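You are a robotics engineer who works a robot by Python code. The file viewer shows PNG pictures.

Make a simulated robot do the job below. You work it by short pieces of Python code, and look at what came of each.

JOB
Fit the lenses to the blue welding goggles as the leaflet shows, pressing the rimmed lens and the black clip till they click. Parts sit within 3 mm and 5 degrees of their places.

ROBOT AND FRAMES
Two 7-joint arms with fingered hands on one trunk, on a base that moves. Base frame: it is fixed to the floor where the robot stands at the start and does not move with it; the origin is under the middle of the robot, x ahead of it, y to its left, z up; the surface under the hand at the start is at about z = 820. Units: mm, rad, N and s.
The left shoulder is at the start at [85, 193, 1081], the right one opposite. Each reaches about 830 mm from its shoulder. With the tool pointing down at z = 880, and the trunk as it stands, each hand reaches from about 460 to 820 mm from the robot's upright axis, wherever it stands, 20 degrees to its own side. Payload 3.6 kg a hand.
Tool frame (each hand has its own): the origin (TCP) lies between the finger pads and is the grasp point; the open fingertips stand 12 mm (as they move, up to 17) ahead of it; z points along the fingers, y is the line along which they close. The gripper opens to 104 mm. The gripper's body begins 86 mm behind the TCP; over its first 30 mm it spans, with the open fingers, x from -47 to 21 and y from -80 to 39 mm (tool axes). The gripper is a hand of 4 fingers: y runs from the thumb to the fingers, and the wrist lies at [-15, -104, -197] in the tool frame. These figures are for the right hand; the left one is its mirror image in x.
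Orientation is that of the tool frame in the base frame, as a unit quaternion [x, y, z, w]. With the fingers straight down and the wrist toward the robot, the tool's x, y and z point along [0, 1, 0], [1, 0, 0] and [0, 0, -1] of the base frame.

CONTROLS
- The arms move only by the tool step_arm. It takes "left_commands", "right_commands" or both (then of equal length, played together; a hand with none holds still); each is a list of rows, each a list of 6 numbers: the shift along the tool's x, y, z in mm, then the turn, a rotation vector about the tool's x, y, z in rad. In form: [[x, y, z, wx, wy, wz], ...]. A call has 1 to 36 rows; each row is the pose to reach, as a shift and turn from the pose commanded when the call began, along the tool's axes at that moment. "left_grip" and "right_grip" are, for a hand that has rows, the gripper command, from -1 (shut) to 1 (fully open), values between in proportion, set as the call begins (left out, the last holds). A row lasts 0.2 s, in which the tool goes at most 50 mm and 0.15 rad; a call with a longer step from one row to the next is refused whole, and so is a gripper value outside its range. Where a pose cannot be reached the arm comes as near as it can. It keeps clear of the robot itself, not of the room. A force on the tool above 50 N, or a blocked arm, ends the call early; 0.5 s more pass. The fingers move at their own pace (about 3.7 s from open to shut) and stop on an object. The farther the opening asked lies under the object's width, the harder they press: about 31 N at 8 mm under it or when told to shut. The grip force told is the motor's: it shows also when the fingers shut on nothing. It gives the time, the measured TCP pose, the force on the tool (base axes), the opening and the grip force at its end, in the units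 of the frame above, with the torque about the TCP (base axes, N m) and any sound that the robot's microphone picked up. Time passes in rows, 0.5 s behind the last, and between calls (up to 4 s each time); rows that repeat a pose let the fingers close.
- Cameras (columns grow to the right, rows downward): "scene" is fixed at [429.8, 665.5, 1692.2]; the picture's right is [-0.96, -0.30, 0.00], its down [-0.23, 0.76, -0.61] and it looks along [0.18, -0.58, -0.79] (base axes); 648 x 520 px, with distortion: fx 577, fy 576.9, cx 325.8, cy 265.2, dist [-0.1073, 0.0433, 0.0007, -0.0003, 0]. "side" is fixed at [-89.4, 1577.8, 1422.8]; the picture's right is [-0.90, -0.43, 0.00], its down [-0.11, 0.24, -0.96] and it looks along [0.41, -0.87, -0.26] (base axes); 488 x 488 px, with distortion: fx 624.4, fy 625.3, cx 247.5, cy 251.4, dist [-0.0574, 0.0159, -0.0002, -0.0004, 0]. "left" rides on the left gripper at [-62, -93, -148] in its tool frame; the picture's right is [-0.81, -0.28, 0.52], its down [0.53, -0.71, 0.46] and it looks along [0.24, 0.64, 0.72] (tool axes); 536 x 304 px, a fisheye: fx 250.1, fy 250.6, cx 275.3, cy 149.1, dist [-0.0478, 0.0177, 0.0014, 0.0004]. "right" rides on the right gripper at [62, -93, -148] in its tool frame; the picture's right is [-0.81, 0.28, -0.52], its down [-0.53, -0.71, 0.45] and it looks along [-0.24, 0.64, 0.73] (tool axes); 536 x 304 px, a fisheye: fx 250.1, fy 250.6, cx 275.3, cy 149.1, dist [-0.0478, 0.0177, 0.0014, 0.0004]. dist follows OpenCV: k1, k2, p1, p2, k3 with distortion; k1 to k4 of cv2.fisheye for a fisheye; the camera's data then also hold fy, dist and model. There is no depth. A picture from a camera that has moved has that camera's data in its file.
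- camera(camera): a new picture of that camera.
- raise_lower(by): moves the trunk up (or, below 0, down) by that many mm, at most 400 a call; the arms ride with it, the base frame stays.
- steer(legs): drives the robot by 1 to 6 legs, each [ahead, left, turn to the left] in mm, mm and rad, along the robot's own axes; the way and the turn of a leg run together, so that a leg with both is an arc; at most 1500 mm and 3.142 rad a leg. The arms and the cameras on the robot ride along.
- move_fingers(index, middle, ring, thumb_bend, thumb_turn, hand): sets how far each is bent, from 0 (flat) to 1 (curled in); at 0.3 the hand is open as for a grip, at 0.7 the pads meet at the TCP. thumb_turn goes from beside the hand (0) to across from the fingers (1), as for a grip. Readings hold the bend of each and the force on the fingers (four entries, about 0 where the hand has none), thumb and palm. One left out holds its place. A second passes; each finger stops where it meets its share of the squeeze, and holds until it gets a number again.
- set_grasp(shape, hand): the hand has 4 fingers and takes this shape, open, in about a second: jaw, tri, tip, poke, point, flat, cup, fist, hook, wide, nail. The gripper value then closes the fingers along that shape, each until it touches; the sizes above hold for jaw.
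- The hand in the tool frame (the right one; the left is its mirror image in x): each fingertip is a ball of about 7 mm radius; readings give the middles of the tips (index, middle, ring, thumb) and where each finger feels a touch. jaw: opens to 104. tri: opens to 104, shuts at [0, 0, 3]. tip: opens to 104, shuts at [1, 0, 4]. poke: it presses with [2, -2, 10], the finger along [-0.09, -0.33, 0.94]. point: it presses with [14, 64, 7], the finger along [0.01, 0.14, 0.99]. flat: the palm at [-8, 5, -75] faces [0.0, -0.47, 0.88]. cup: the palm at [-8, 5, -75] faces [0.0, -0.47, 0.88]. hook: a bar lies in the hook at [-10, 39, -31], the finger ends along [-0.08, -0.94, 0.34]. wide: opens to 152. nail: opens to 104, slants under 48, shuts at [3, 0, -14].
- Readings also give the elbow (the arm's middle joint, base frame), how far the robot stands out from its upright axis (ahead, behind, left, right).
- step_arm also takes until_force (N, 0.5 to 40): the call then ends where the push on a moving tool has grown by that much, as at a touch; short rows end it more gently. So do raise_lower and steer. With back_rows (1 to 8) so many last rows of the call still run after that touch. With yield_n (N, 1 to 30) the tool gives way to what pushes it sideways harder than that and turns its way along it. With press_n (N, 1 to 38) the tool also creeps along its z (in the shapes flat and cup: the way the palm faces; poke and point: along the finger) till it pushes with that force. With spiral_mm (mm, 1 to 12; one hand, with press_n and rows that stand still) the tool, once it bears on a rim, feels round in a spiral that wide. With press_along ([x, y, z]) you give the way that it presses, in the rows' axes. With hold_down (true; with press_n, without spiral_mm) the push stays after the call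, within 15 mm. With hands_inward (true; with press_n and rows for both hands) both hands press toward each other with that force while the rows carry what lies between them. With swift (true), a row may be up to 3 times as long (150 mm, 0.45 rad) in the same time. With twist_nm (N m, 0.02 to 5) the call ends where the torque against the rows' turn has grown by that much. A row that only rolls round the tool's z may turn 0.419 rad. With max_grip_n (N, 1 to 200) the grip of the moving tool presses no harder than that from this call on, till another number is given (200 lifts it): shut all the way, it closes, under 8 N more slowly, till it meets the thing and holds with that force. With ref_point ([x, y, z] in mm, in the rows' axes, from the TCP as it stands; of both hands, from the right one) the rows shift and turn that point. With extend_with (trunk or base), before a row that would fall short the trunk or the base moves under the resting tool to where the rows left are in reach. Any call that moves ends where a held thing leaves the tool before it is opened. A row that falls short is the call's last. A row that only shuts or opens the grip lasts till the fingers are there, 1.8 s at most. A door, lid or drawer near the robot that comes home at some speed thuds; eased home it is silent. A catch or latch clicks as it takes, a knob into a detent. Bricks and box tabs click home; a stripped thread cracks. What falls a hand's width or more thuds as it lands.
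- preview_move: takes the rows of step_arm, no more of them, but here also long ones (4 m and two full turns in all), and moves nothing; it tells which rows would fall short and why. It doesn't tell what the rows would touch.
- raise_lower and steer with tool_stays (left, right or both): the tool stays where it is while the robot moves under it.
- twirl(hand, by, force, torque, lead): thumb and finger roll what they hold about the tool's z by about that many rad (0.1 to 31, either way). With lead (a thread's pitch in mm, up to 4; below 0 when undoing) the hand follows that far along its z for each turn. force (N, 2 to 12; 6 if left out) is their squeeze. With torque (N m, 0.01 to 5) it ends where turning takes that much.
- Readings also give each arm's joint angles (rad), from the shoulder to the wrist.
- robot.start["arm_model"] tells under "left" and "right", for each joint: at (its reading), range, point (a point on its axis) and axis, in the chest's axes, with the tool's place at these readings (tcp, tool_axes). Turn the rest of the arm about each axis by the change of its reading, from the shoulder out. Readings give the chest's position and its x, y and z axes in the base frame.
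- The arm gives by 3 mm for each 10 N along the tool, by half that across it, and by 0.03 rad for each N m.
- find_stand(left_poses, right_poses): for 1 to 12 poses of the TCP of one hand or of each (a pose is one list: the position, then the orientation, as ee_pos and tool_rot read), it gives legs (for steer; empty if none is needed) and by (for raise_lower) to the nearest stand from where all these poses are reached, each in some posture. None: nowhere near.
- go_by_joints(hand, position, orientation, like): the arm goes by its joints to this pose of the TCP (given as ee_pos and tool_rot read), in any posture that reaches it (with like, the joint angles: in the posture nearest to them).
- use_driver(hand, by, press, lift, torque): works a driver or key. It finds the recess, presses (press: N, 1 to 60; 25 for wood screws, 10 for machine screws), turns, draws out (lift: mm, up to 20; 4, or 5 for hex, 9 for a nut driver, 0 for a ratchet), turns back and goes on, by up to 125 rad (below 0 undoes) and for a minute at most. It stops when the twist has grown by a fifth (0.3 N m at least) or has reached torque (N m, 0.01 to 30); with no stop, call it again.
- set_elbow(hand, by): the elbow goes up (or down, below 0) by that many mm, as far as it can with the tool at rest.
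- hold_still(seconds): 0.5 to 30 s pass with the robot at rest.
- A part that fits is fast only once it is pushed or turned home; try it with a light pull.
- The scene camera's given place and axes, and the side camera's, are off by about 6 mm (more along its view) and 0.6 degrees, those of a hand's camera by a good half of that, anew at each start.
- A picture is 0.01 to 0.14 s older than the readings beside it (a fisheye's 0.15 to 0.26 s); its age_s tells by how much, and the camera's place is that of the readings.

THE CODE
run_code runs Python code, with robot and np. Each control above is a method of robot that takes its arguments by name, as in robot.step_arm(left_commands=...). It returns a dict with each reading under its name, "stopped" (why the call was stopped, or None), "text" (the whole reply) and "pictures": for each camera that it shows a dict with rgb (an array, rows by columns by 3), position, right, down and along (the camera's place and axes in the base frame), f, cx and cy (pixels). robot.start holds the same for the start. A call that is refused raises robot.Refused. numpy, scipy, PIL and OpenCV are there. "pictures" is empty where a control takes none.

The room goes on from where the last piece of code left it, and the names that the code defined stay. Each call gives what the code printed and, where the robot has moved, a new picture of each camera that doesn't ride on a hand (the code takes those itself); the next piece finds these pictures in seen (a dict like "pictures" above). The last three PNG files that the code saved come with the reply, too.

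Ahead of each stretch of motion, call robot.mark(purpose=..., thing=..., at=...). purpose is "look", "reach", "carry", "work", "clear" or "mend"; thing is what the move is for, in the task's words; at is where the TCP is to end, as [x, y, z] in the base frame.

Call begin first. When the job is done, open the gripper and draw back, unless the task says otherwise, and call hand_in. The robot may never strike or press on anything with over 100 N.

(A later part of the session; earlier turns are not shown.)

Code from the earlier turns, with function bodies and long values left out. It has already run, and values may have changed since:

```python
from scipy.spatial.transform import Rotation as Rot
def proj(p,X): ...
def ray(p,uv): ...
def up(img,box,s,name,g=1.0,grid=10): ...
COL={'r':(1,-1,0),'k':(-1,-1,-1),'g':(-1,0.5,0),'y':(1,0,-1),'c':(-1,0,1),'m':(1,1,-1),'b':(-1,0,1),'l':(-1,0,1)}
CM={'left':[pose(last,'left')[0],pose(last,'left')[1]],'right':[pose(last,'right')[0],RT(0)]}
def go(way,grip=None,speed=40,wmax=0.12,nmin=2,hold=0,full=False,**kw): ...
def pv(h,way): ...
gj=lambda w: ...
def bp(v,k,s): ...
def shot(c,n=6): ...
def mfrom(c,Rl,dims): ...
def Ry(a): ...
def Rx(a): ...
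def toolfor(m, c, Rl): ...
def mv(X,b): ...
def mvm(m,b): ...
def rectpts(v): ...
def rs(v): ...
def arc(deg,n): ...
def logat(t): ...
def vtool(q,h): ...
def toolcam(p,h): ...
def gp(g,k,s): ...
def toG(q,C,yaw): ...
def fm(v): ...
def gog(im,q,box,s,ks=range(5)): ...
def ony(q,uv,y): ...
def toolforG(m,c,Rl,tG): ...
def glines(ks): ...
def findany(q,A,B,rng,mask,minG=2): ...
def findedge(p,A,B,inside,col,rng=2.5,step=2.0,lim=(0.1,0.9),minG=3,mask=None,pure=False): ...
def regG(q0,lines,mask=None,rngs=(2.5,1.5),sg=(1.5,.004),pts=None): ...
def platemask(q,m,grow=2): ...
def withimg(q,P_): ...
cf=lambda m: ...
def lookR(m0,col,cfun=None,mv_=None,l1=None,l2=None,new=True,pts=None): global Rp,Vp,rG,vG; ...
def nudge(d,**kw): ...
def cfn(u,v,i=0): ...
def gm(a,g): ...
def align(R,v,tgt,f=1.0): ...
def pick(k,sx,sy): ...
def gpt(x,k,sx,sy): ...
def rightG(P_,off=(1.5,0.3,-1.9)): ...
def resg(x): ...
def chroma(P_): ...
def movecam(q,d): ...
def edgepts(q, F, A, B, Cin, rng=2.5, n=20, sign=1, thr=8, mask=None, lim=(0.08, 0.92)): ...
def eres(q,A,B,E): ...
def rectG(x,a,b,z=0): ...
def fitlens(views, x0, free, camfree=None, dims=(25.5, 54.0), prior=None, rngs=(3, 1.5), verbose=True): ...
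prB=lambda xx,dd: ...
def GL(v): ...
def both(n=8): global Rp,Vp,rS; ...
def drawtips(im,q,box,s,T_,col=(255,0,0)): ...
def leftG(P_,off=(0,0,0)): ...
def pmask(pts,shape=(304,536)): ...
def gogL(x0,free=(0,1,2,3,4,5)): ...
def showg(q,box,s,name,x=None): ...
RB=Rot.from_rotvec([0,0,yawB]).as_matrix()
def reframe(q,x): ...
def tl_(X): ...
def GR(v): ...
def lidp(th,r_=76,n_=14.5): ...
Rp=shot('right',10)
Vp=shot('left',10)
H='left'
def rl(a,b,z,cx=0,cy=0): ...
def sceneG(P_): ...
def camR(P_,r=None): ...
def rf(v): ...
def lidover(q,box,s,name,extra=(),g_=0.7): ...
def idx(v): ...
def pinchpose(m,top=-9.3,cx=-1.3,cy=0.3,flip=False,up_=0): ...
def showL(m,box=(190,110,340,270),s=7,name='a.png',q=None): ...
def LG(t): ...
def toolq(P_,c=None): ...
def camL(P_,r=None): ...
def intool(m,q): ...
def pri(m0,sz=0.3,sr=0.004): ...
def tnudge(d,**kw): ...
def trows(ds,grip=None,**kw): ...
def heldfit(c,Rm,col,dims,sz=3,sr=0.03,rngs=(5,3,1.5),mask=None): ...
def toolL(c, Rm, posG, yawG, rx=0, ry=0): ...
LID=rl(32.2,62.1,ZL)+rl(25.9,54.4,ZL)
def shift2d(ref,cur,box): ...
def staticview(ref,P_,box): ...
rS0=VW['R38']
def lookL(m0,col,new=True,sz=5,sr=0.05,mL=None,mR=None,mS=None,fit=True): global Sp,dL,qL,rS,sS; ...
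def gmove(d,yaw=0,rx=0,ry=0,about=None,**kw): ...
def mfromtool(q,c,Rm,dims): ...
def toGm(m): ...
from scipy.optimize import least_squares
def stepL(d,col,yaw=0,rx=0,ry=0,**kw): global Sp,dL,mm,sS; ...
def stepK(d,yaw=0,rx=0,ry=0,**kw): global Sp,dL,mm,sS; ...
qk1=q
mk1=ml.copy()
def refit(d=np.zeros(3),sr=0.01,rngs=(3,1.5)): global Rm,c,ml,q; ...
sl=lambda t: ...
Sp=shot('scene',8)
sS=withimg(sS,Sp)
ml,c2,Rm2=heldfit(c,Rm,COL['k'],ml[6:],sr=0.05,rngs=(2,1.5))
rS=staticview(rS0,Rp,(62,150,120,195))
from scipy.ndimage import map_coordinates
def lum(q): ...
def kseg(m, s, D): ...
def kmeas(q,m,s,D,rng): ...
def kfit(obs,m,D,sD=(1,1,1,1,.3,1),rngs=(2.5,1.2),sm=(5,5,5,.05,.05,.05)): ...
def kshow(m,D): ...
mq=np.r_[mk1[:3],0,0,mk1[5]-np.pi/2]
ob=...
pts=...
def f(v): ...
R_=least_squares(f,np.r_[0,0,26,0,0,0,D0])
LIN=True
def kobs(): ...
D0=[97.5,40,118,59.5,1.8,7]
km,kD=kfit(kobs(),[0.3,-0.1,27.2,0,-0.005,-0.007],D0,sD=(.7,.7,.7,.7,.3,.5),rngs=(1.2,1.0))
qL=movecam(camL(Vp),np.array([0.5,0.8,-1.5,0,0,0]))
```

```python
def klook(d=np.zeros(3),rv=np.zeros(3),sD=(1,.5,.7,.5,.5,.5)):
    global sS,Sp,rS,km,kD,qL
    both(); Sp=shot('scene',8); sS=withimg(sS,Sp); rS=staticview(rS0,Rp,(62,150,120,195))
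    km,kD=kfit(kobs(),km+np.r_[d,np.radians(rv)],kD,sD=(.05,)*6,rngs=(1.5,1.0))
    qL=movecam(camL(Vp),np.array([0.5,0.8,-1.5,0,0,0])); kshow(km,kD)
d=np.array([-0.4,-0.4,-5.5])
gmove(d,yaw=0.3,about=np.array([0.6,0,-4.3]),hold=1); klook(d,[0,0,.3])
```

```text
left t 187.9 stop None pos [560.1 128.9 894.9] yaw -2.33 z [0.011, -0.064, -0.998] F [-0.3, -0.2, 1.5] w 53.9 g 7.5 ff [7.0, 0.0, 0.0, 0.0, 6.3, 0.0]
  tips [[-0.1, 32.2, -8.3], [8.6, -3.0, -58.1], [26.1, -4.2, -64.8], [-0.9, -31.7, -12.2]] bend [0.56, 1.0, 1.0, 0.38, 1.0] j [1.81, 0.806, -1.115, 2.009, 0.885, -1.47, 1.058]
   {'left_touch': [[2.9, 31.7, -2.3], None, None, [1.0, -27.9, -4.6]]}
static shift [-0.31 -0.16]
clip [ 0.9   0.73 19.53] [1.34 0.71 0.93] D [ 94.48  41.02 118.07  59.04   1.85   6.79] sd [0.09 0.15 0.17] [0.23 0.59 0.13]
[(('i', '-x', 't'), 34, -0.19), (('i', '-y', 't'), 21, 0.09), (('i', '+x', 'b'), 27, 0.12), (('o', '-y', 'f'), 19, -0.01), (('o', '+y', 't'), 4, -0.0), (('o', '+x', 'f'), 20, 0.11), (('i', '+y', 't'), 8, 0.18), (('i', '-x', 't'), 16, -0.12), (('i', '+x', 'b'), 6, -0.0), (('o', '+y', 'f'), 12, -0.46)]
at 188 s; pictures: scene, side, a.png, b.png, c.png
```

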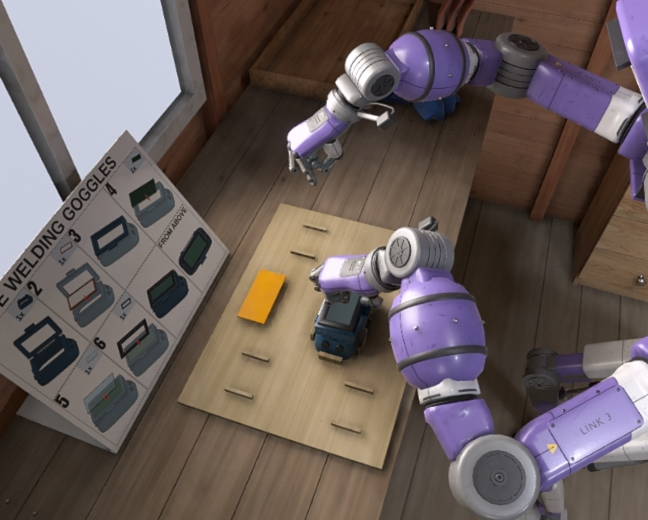

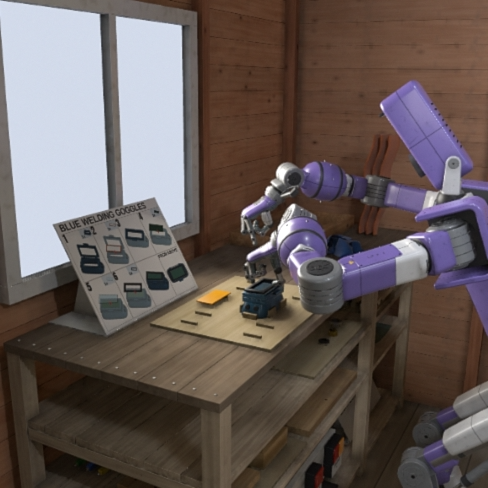

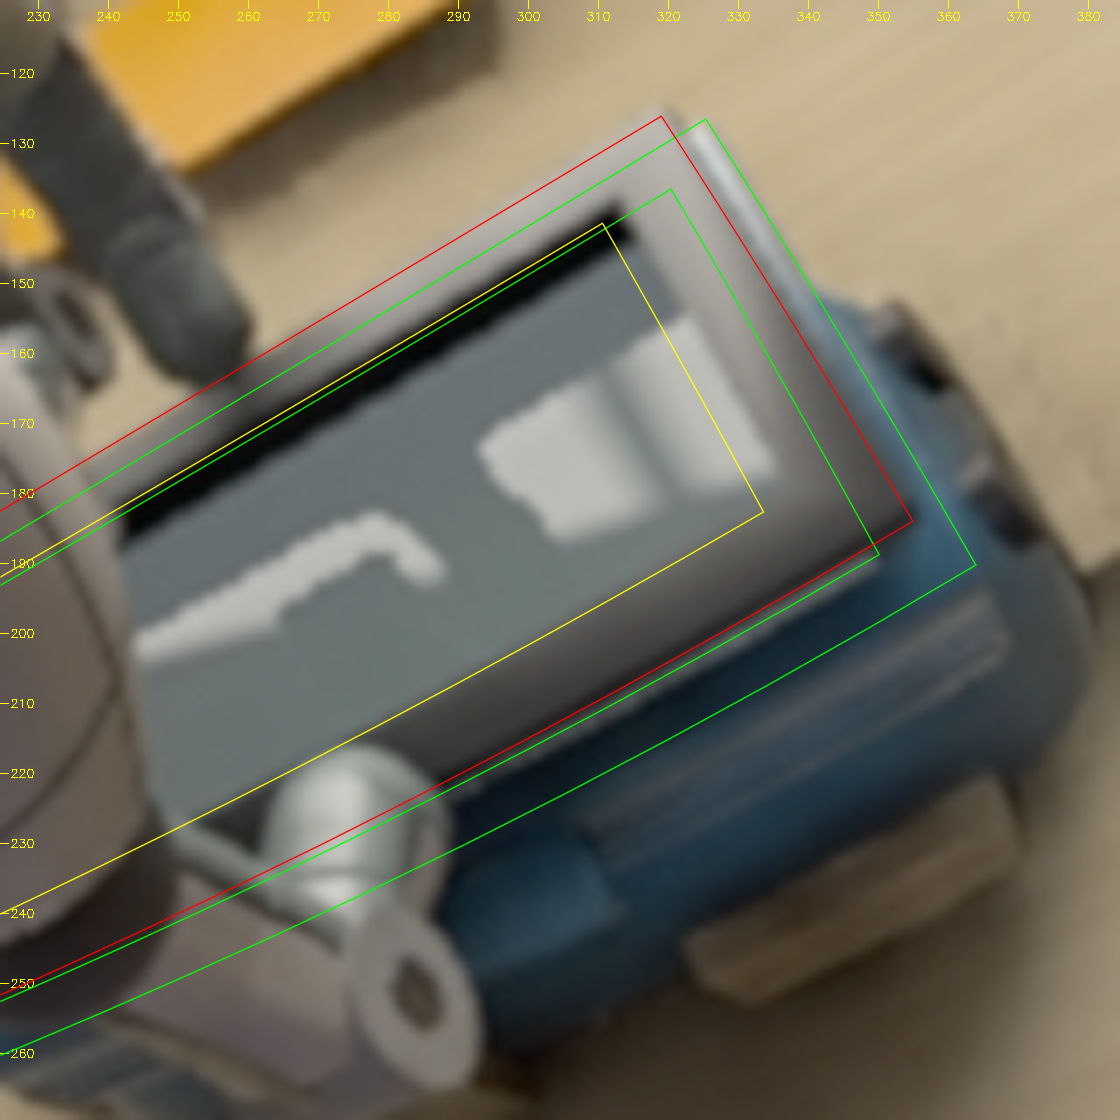

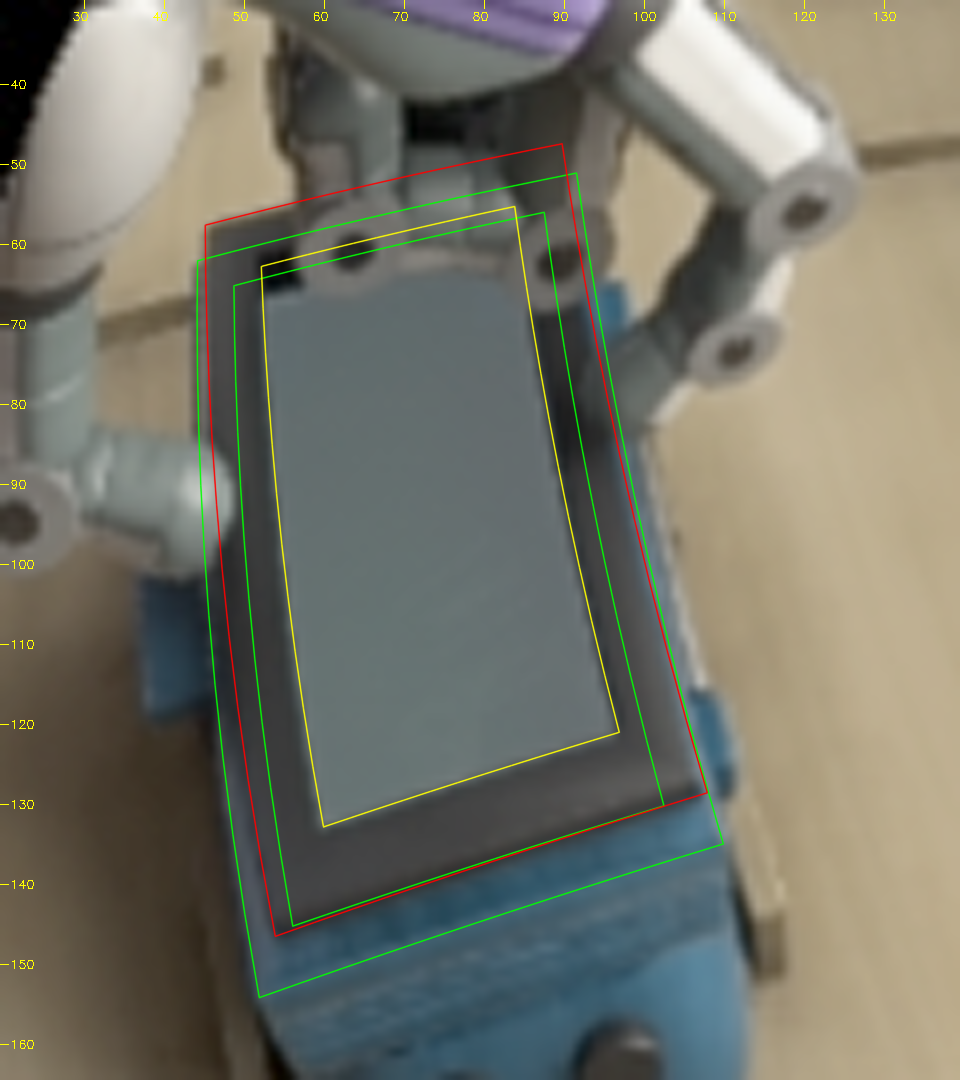

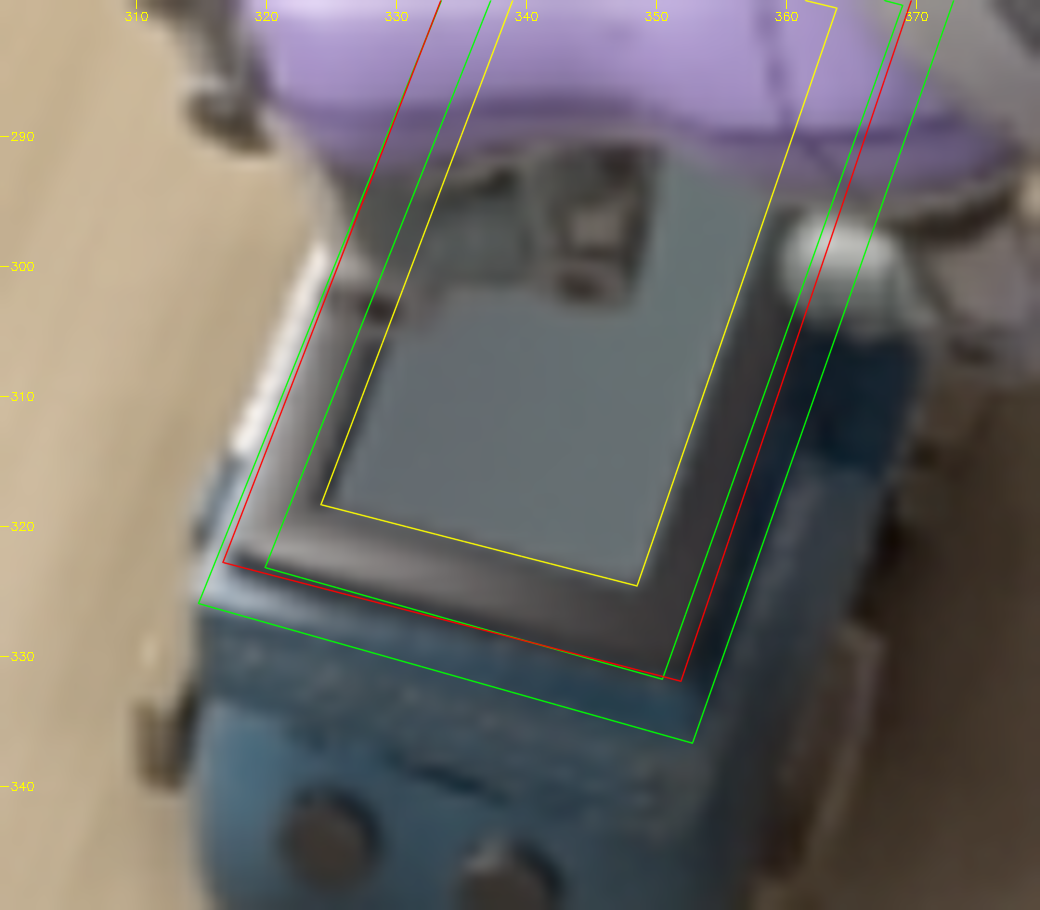

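```python
rr=[robot.camera(camera='left') for i in range(8)]
print([k for k in rr[0]][:12])
if 'left_ft_force' in rr[0]: print(np.mean([x['left_ft_force'] for x in rr],0),[x['left_ft_force'] for x in rr][:3],rr[-1]['left_finger forces'],rr[-1].get('left_touch'),rr[-1]['left_fingertips'],rr[-1]['left_ee_pos'],rr[-1]['clock'])
klook()
ml,c2,Rm2=heldfit(c2,Rm2,COL['k'],ml[6:],sr=0.05,rngs=(2,1.5))
Dp=shot('side',8); up(Dp['rgb'],(225,260,295,325),14,'a.png',0.6);
```

```text
['stopped', 'text', 'taken', 'pictures']
static shift [-0.32 -0.16]
clip [ 0.91  0.72 19.55] [1.34 0.73 0.95] D [ 94.47  41.08 118.08  59.05   1.86   6.78] sd [0.08 0.15 0.17] [0.23 0.56 0.13]
[(('i', '-x', 't'), 34, -0.14), (('i', '-y', 't'), 21, 0.03), (('i', '+x', 'b'), 27, 0.09), (('o', '-y', 'f'), 16, -0.01), (('o', '+y', 't'), 4, 0.0), (('o', '+x', 'f'), 21, 0.16), (('i', '+y', 't'), 8, 0.16), (('i', '-x', 't'), 17, -0.11), (('i', '+x', 'b'), 6, 0.01), (('o', '+y', 'f'), 12, -0.47)]
fit [-0.36 -0.8  21.14] [-1.08  0.14 90.4 ] sd [2.71 0.09 2.79] [0.71 2.54 0.17] res 0.10353152975817523 [(2, 27), (3, 9)]
plate top centre in tool [ 0.72 -0.03 -4.3 ] u [0.999, -0.021, -0.045] v [-0.022, -1.0, -0.015] TCP [-0.28 -1.8  16.9 ]
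at 188 s; pictures: b.png, c.png, a.png
```

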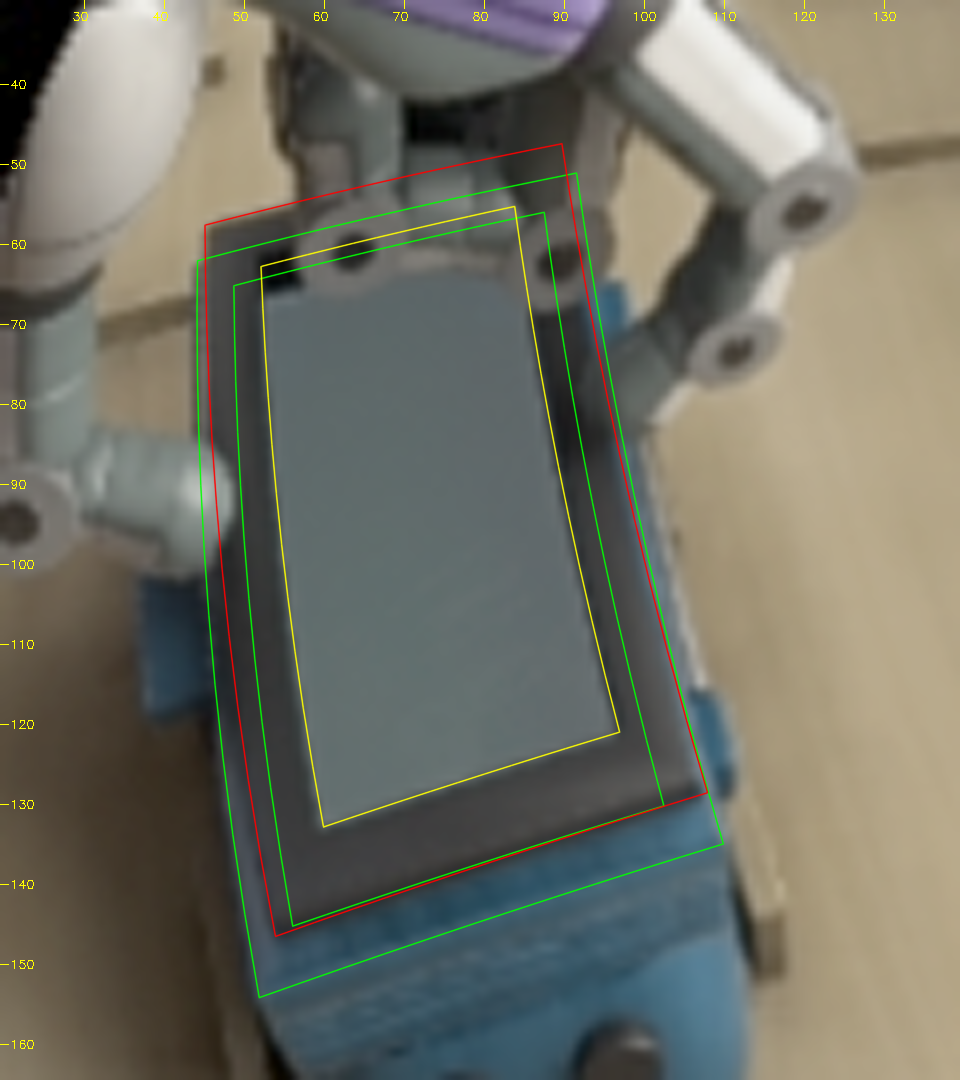

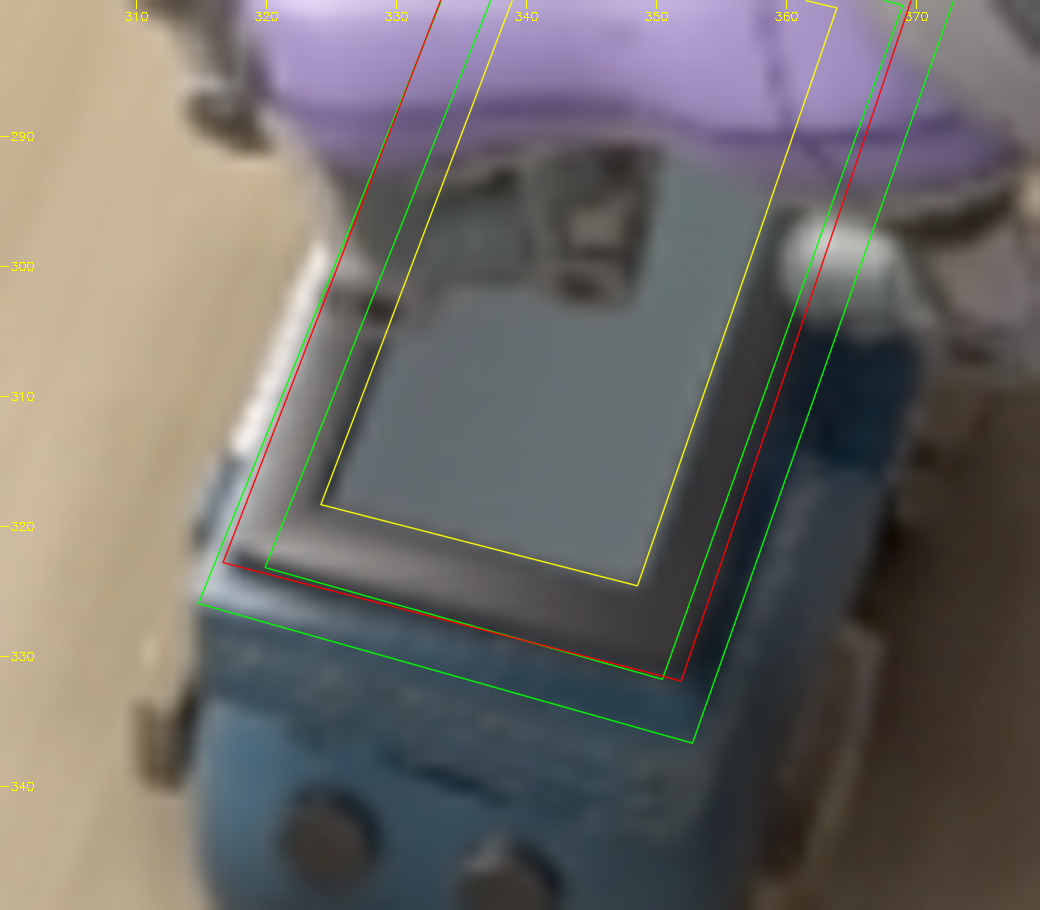

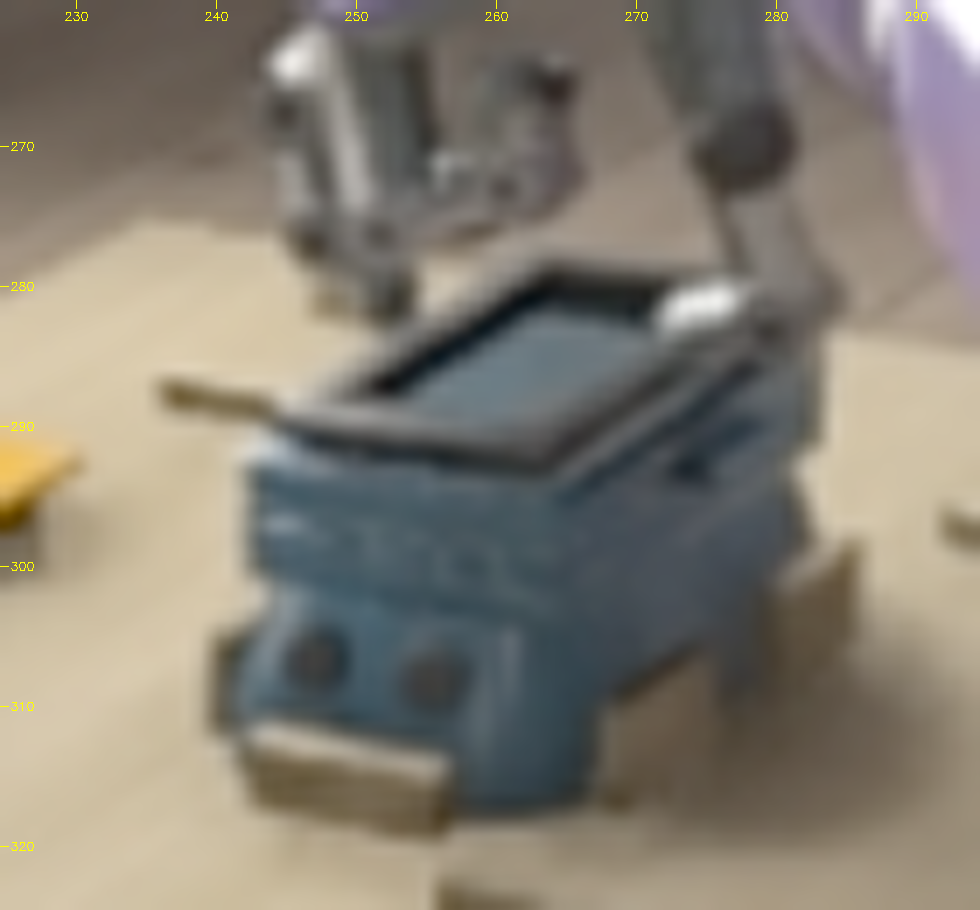

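```python
p0,R0=CM[H]; R1=Rot.from_rotvec([0,0,np.radians(-0.6)]).as_matrix()@R0
d=np.array([-0.8,-0.4,-1.6])
r=go([(p0+RB@[-0.8,-0.4,0],R1),(p0+RB@d,R1)],speed=1.2,hold=2); klook(d,[0,0,-.6])
```

```text
left t 189.4 stop None pos [560.7 128.4 891.4] yaw -2.81 z [0.01, -0.065, -0.998] F [-0.6, 0.0, 0.5] w 53.8 g 7.1 ff [6.8, 0.1, 0.0, 0.1, 6.0, 0.1]
  tips [[-0.1, 32.2, -8.3], [8.6, -3.0, -58.1], [26.1, -4.2, -64.8], [-1.2, -32.6, -12.2]] bend [0.56, 1.0, 1.0, 0.38, 1.0] j [1.805, 0.81, -1.115, 2.009, 0.885, -1.459, 1.049]
   {'left_mean force': [-0.17, -0.26, 0.3], 'left_touch': [[4.0, 30.9, -3.7], None, None, [2.1, -27.8, -4.2]], 'right_mean force': [0.37, -0.19, 0.16]}
static shift [-0.2  -0.15]
clip [ 0.81  0.84 17.52] [2.36 0.95 0.72] D [ 94.48  41.12 118.1   59.11   1.86   6.78] sd [0.09 0.15 0.15] [0.23 0.53 0.16]
[(('i', '-x', 't'), 34, -0.32), (('i', '-y', 't'), 21, 0.09), (('i', '+x', 'b'), 27, -0.11), (('o', '-y', 'f'), 27, -0.0), (('o', '+y', 't'), 4, -0.08), (('o', '+x', 'f'), 21, 0.61), (('i', '+y', 't'), 8, -0.0), (('i', '-x', 't'), 16, -0.06), (('i', '+x', 'b'), 6, 0.19), (('o', '+y', 'f'), 14, -0.1)]
at 189 s; pictures: scene, side, a.png, b.png, c.png
```

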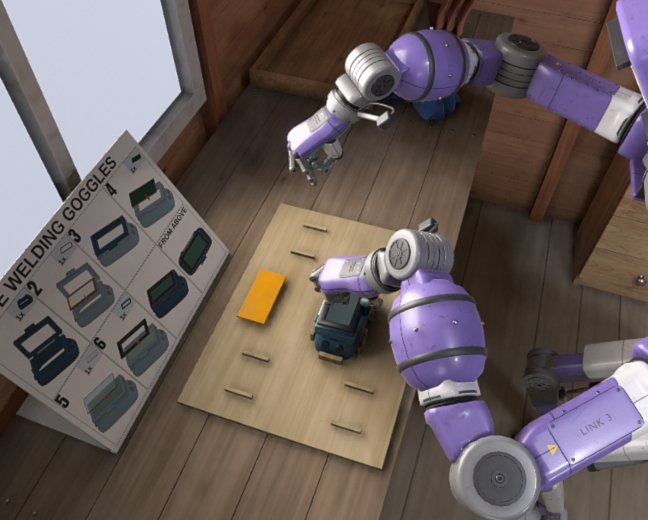

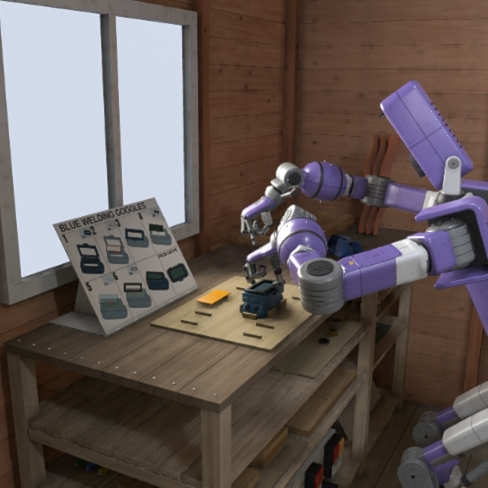

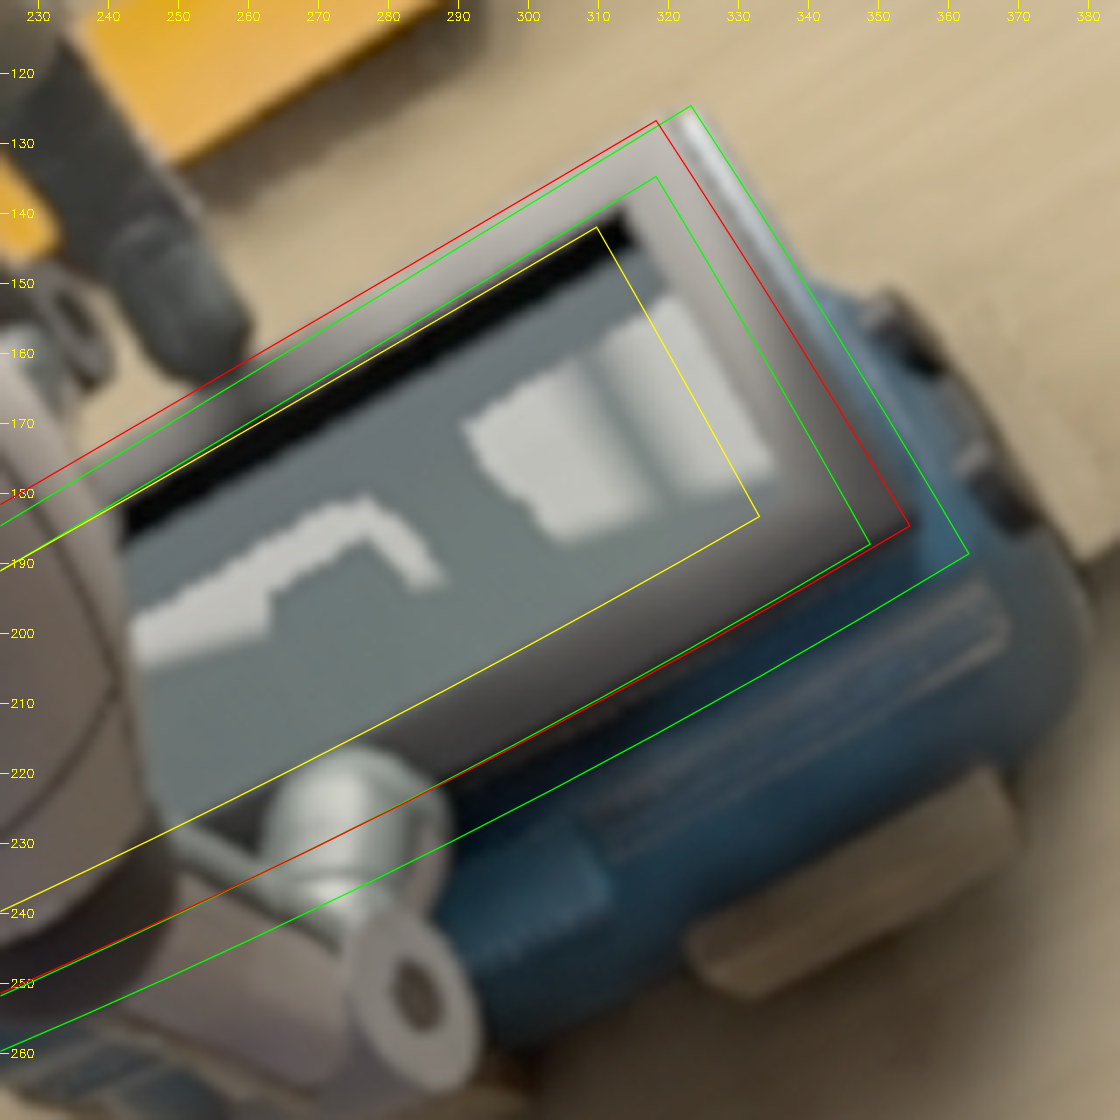

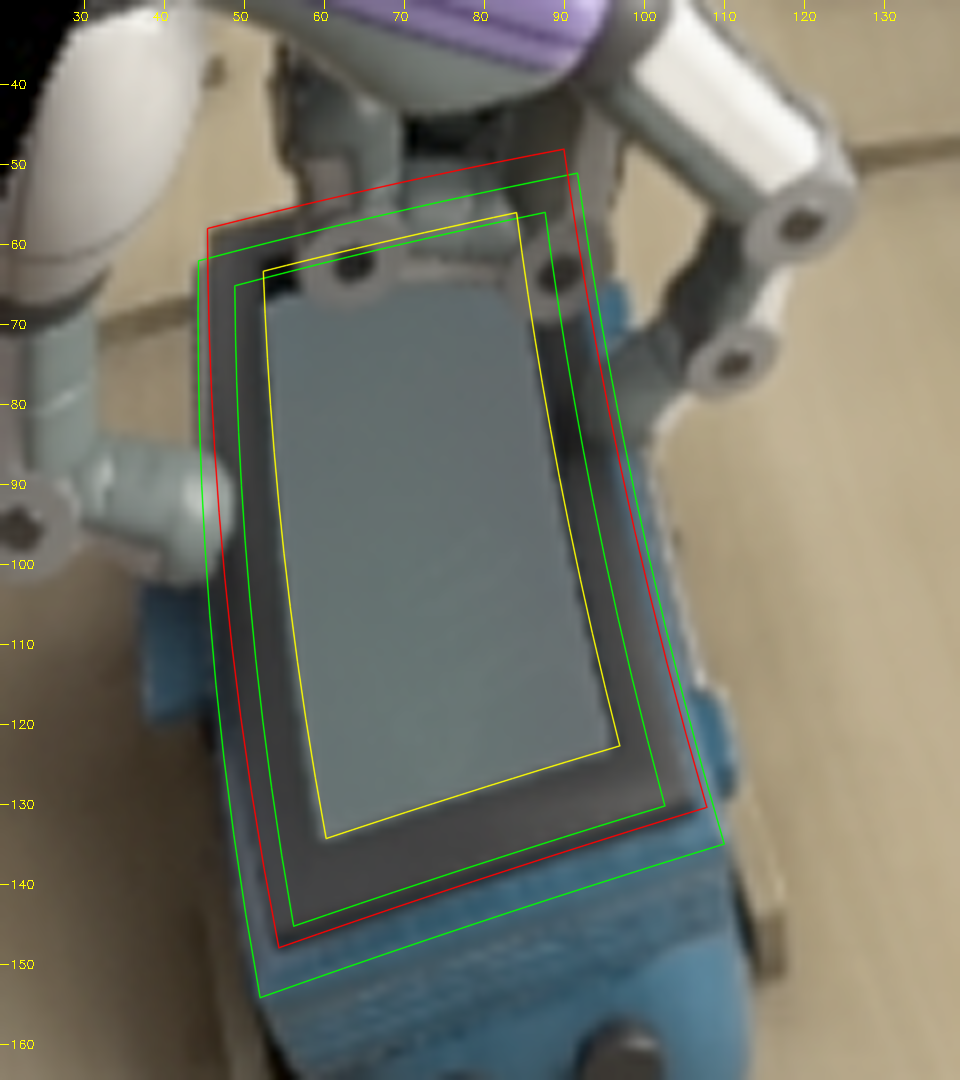

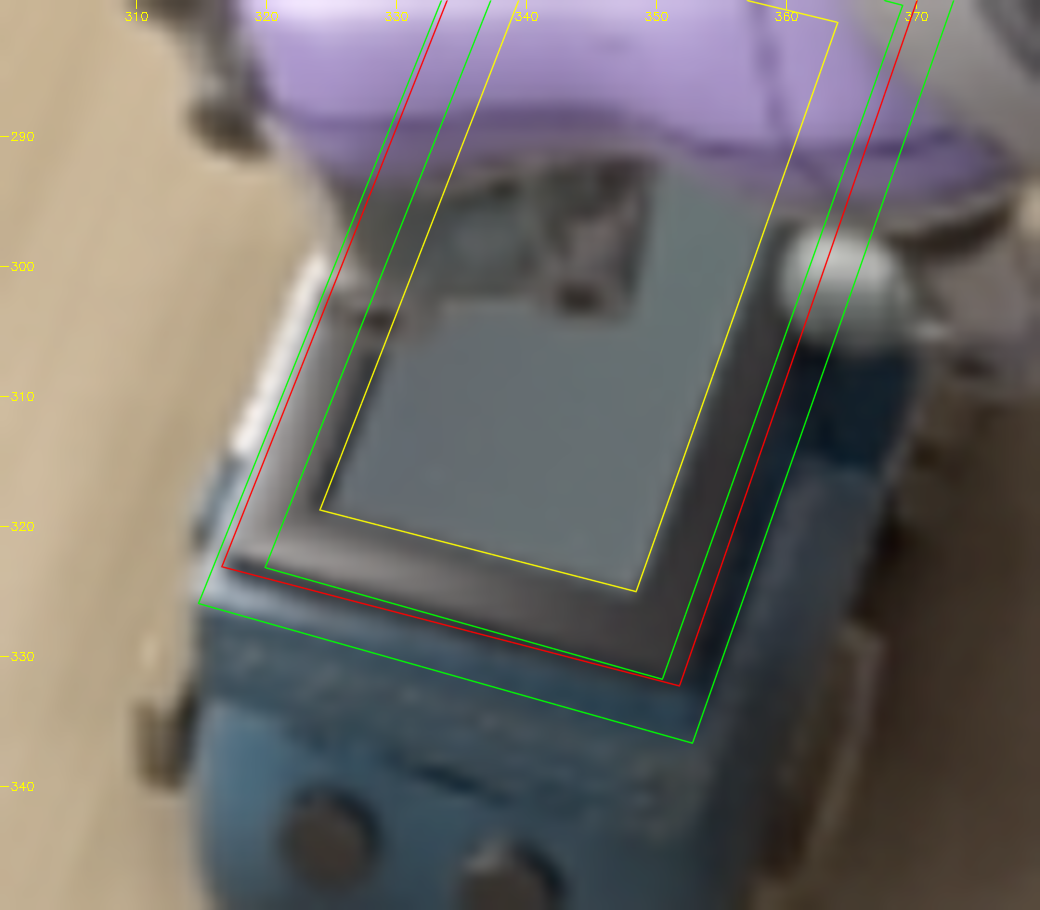

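```python
print(rS['position'],sS['position'],qL['position']); print(LID)
mt=np.r_[km[:3]+[0,-.3,1.5],0,0,km[5]]
ob=[(rS,s) for s in [('i','-x','t',-45,20),('i','-y','t',-17,17),('i','+x','b',-40,15),('o','+y','t',-27,-18),('i','+y','t',-20,-12,-1),('o','-y','f',-22,22)]]+[(sS,s) for s in [('i','+y','t',-16,5),('i','-x','t',-5,45),('i','+x','b',22,42),('o','+y','f',-25,22)]]
for LIN in (True,False):
    m_,D_=kfit(ob,mt,[97,40,117.5,59,2,7],sD=(.5,1,1,1,1,.5),rngs=(1.5,1.0),sm=(5,5,5,.03,.01,.05))
LIN=True
up(Rp['rgb'],(35,105,125,165),13,'a.png',0.6); up(Vp['rgb'],(275,110,385,230),10,'b.png',0.7);
```

```text
[   4.17 -188.23  230.87] [-144.16  523.6   812.92] [-98.22 -54.3  162.77]
[(array([ 32.2, -62.1,  12.4]), array([-32.2, -62.1,  12.4])), (array([-32.2, -62.1,  12.4]), array([-32.2,  62.1,  12.4])), (array([-32.2,  62.1,  12.4]), array([32.2, 62.1, 12.4])), (array([32.2, 62.1, 12.4]), array([ 32.2, -62.1,  12.4])), (array([ 25.9, -54.4,  12.4]), array([-25.9, -54.4,  12.4])), (array([-25.9, -54.4,  12.4]), array([-25.9,  54.4,  12.4])), (array([-25.9,  54.4,  12.4]), array([25.9, 54.4, 12.4])), (array([25.9, 54.4, 12.4]), array([ 25.9, -54.4,  12.4]))]
clip [ 0.57  0.28 19.02] [1.34 0.6  0.38] D [ 96.5   41.08 118.27  59.     3.34   6.91] sd [0.09 0.3  0.54] [0.54 0.53 0.16]
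[(('i', '-x', 't'), 34, 0.11), (('i', '-y', 't'), 21, 0.0), (('i', '+x', 'b'), 27, 0.01), (('o', '+y', 't'), 4, -0.01), (('o', '-y', 'f'), 27, -0.06), (('i', '+y', 't'), 8, 0.09), (('i', '-x', 't'), 17, -0.1), (('i', '+x', 'b'), 6, 0.01), (('o', '+y', 'f'), 14, -0.02)]
clip [ 0.56  0.37 18.63] [1.49 0.43 0.32] D [ 96.37  41.44 118.04  59.     2.78   6.9 ] sd [0.09 0.31 0.59] [0.54 0.48 0.16]
[(('i', '-x', 't'), 34, 0.09), (('i', '-y', 't'), 21, 0.01), (('i', '+x', 'b'), 27, 0.02), (('o', '+y', 't'), 4, -0.01), (('o', '-y', 'f'), 27, -0.02), (('i', '+y', 't'), 8, 0.09), (('i', '-x', 't'), 16, -0.21), (('i', '+x', 'b'), 6, 0.01), (('o', '+y', 'f'), 19, -0.0)]
at 189 s; pictures: a.png, b.png
```

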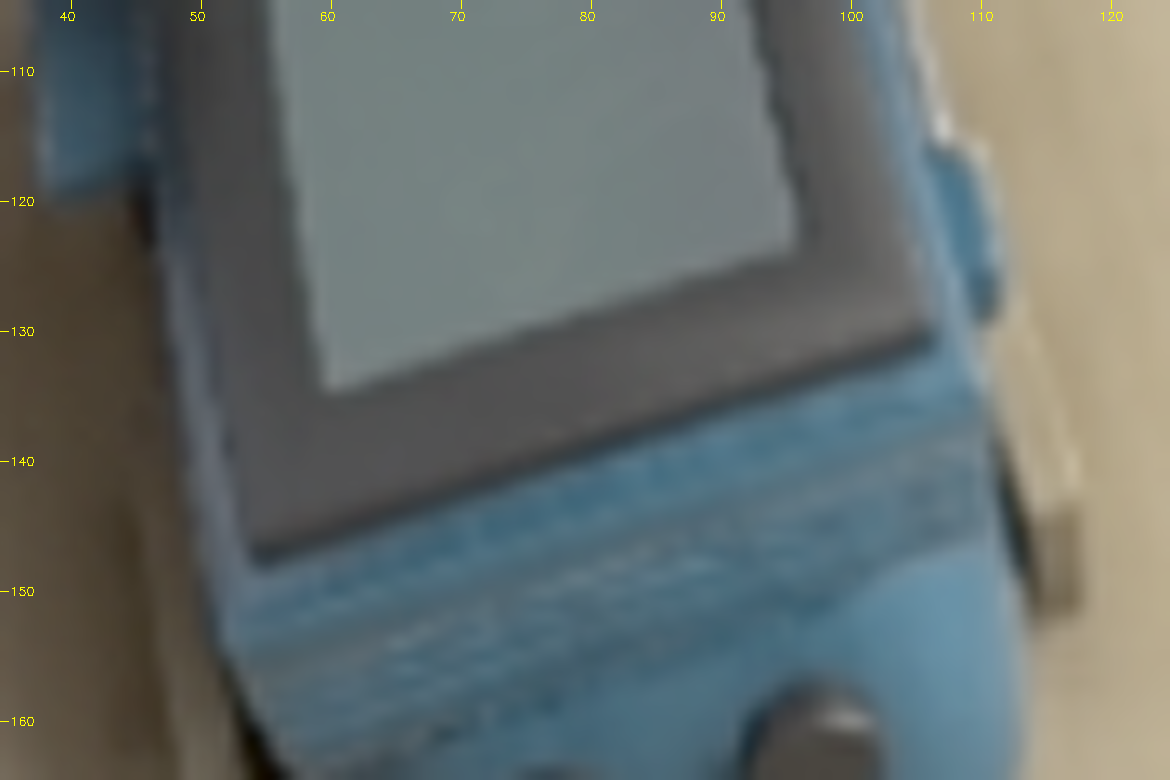

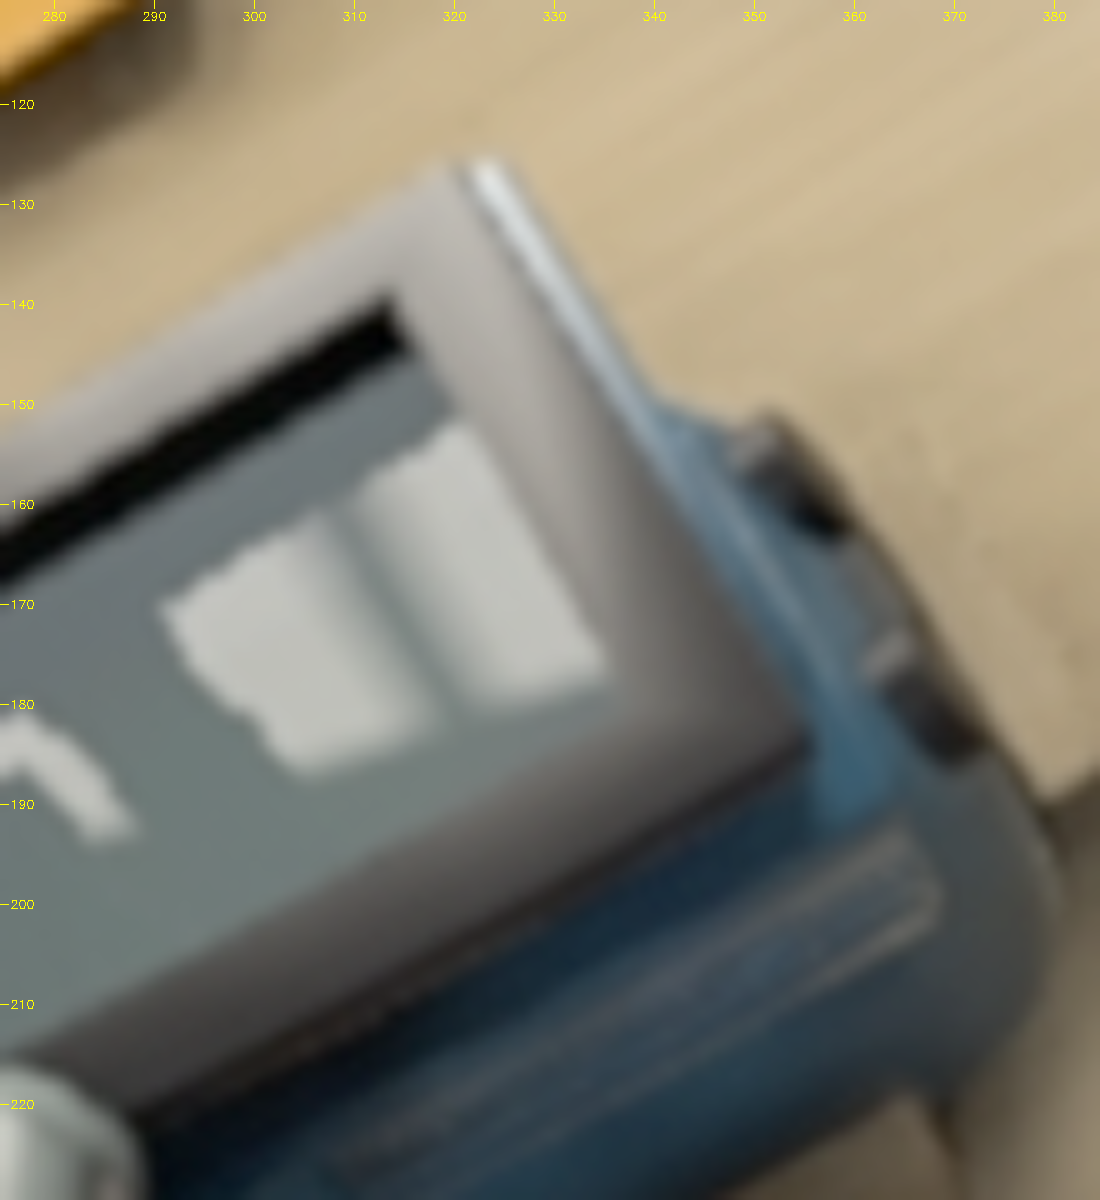

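```python
def kobs():
    return [(rS,s) for s in [('i','-x','t',-45,20),('i','-y','t',-17,17),('i','+x','b',-40,15),('o','+y','t',-27,-18),('i','+y','t',-20,-12,-1),('o','-y','f',-22,22)]]+[(sS,s) for s in [('i','+y','t',-16,5),('i','-x','t',-5,45),('i','+x','b',22,42),('o','+y','f',-25,22)]]
km=np.r_[0.57,0.28,19.0,np.radians([1.3,.5,.38])]; kD=np.array([96.5,41.08,118.27,59,3.3,6.9])
p0,R0=CM[H]; R1=Rot.from_rotvec([0,0,np.radians(-0.2)]).as_matrix()@R0
d=np.array([-0.5,-0.2,-2.0])
r=go([(p0+RB@[-0.5,-0.2,-0.3],R1),(p0+RB@d,R1)],speed=1.2,hold=2); klook(d,[0,0,-.2])
```

```text
left t 190.5 stop None pos [560.3 128.6 890.1] yaw -3.22 z [0.012, -0.065, -0.998] F [0.7, 0.5, 1.6] w 53.3 g 8.1 ff [8.1, 0.0, 0.0, 0.0, 5.9, 0.1]
  tips [[0.4, 32.9, -9.6], [8.6, -3.0, -58.1], [26.1, -4.2, -64.8], [-1.2, -32.6, -12.2]] bend [0.56, 1.0, 1.0, 0.38, 1.0] j [1.801, 0.812, -1.115, 2.012, 0.883, -1.454, 1.045]
   {'left_mean force': [0.7, 1.39, 1.96], 'left_touch': [[3.8, 30.0, -4.0], None, None, [2.9, -29.3, -3.3]], 'right_mean force': [0.11, -0.43, -0.11]}
static shift [-0.68  0.22]
clip [-0.27  0.18 17.97] [ 0.55  0.4  -0.13] D [ 96.49  41.08 118.27  59.     3.3    6.9 ] sd [0.09 0.14 0.14] [0.2  0.49 0.16]
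[(('i', '-x', 't'), 33, 0.21), (('i', '-y', 't'), 21, 0.01), (('i', '+x', 'b'), 27, -0.0), (('o', '+y', 't'), 4, -0.03), (('o', '-y', 'f'), 27, 0.0), (('i', '+y', 't'), 8, 0.19), (('i', '-x', 't'), 17, -0.3), (('i', '+x', 'b'), 6, -0.0), (('o', '+y', 'f'), 19, -0.1)]
at 191 s; pictures: scene, side, a.png, b.png, c.png
```

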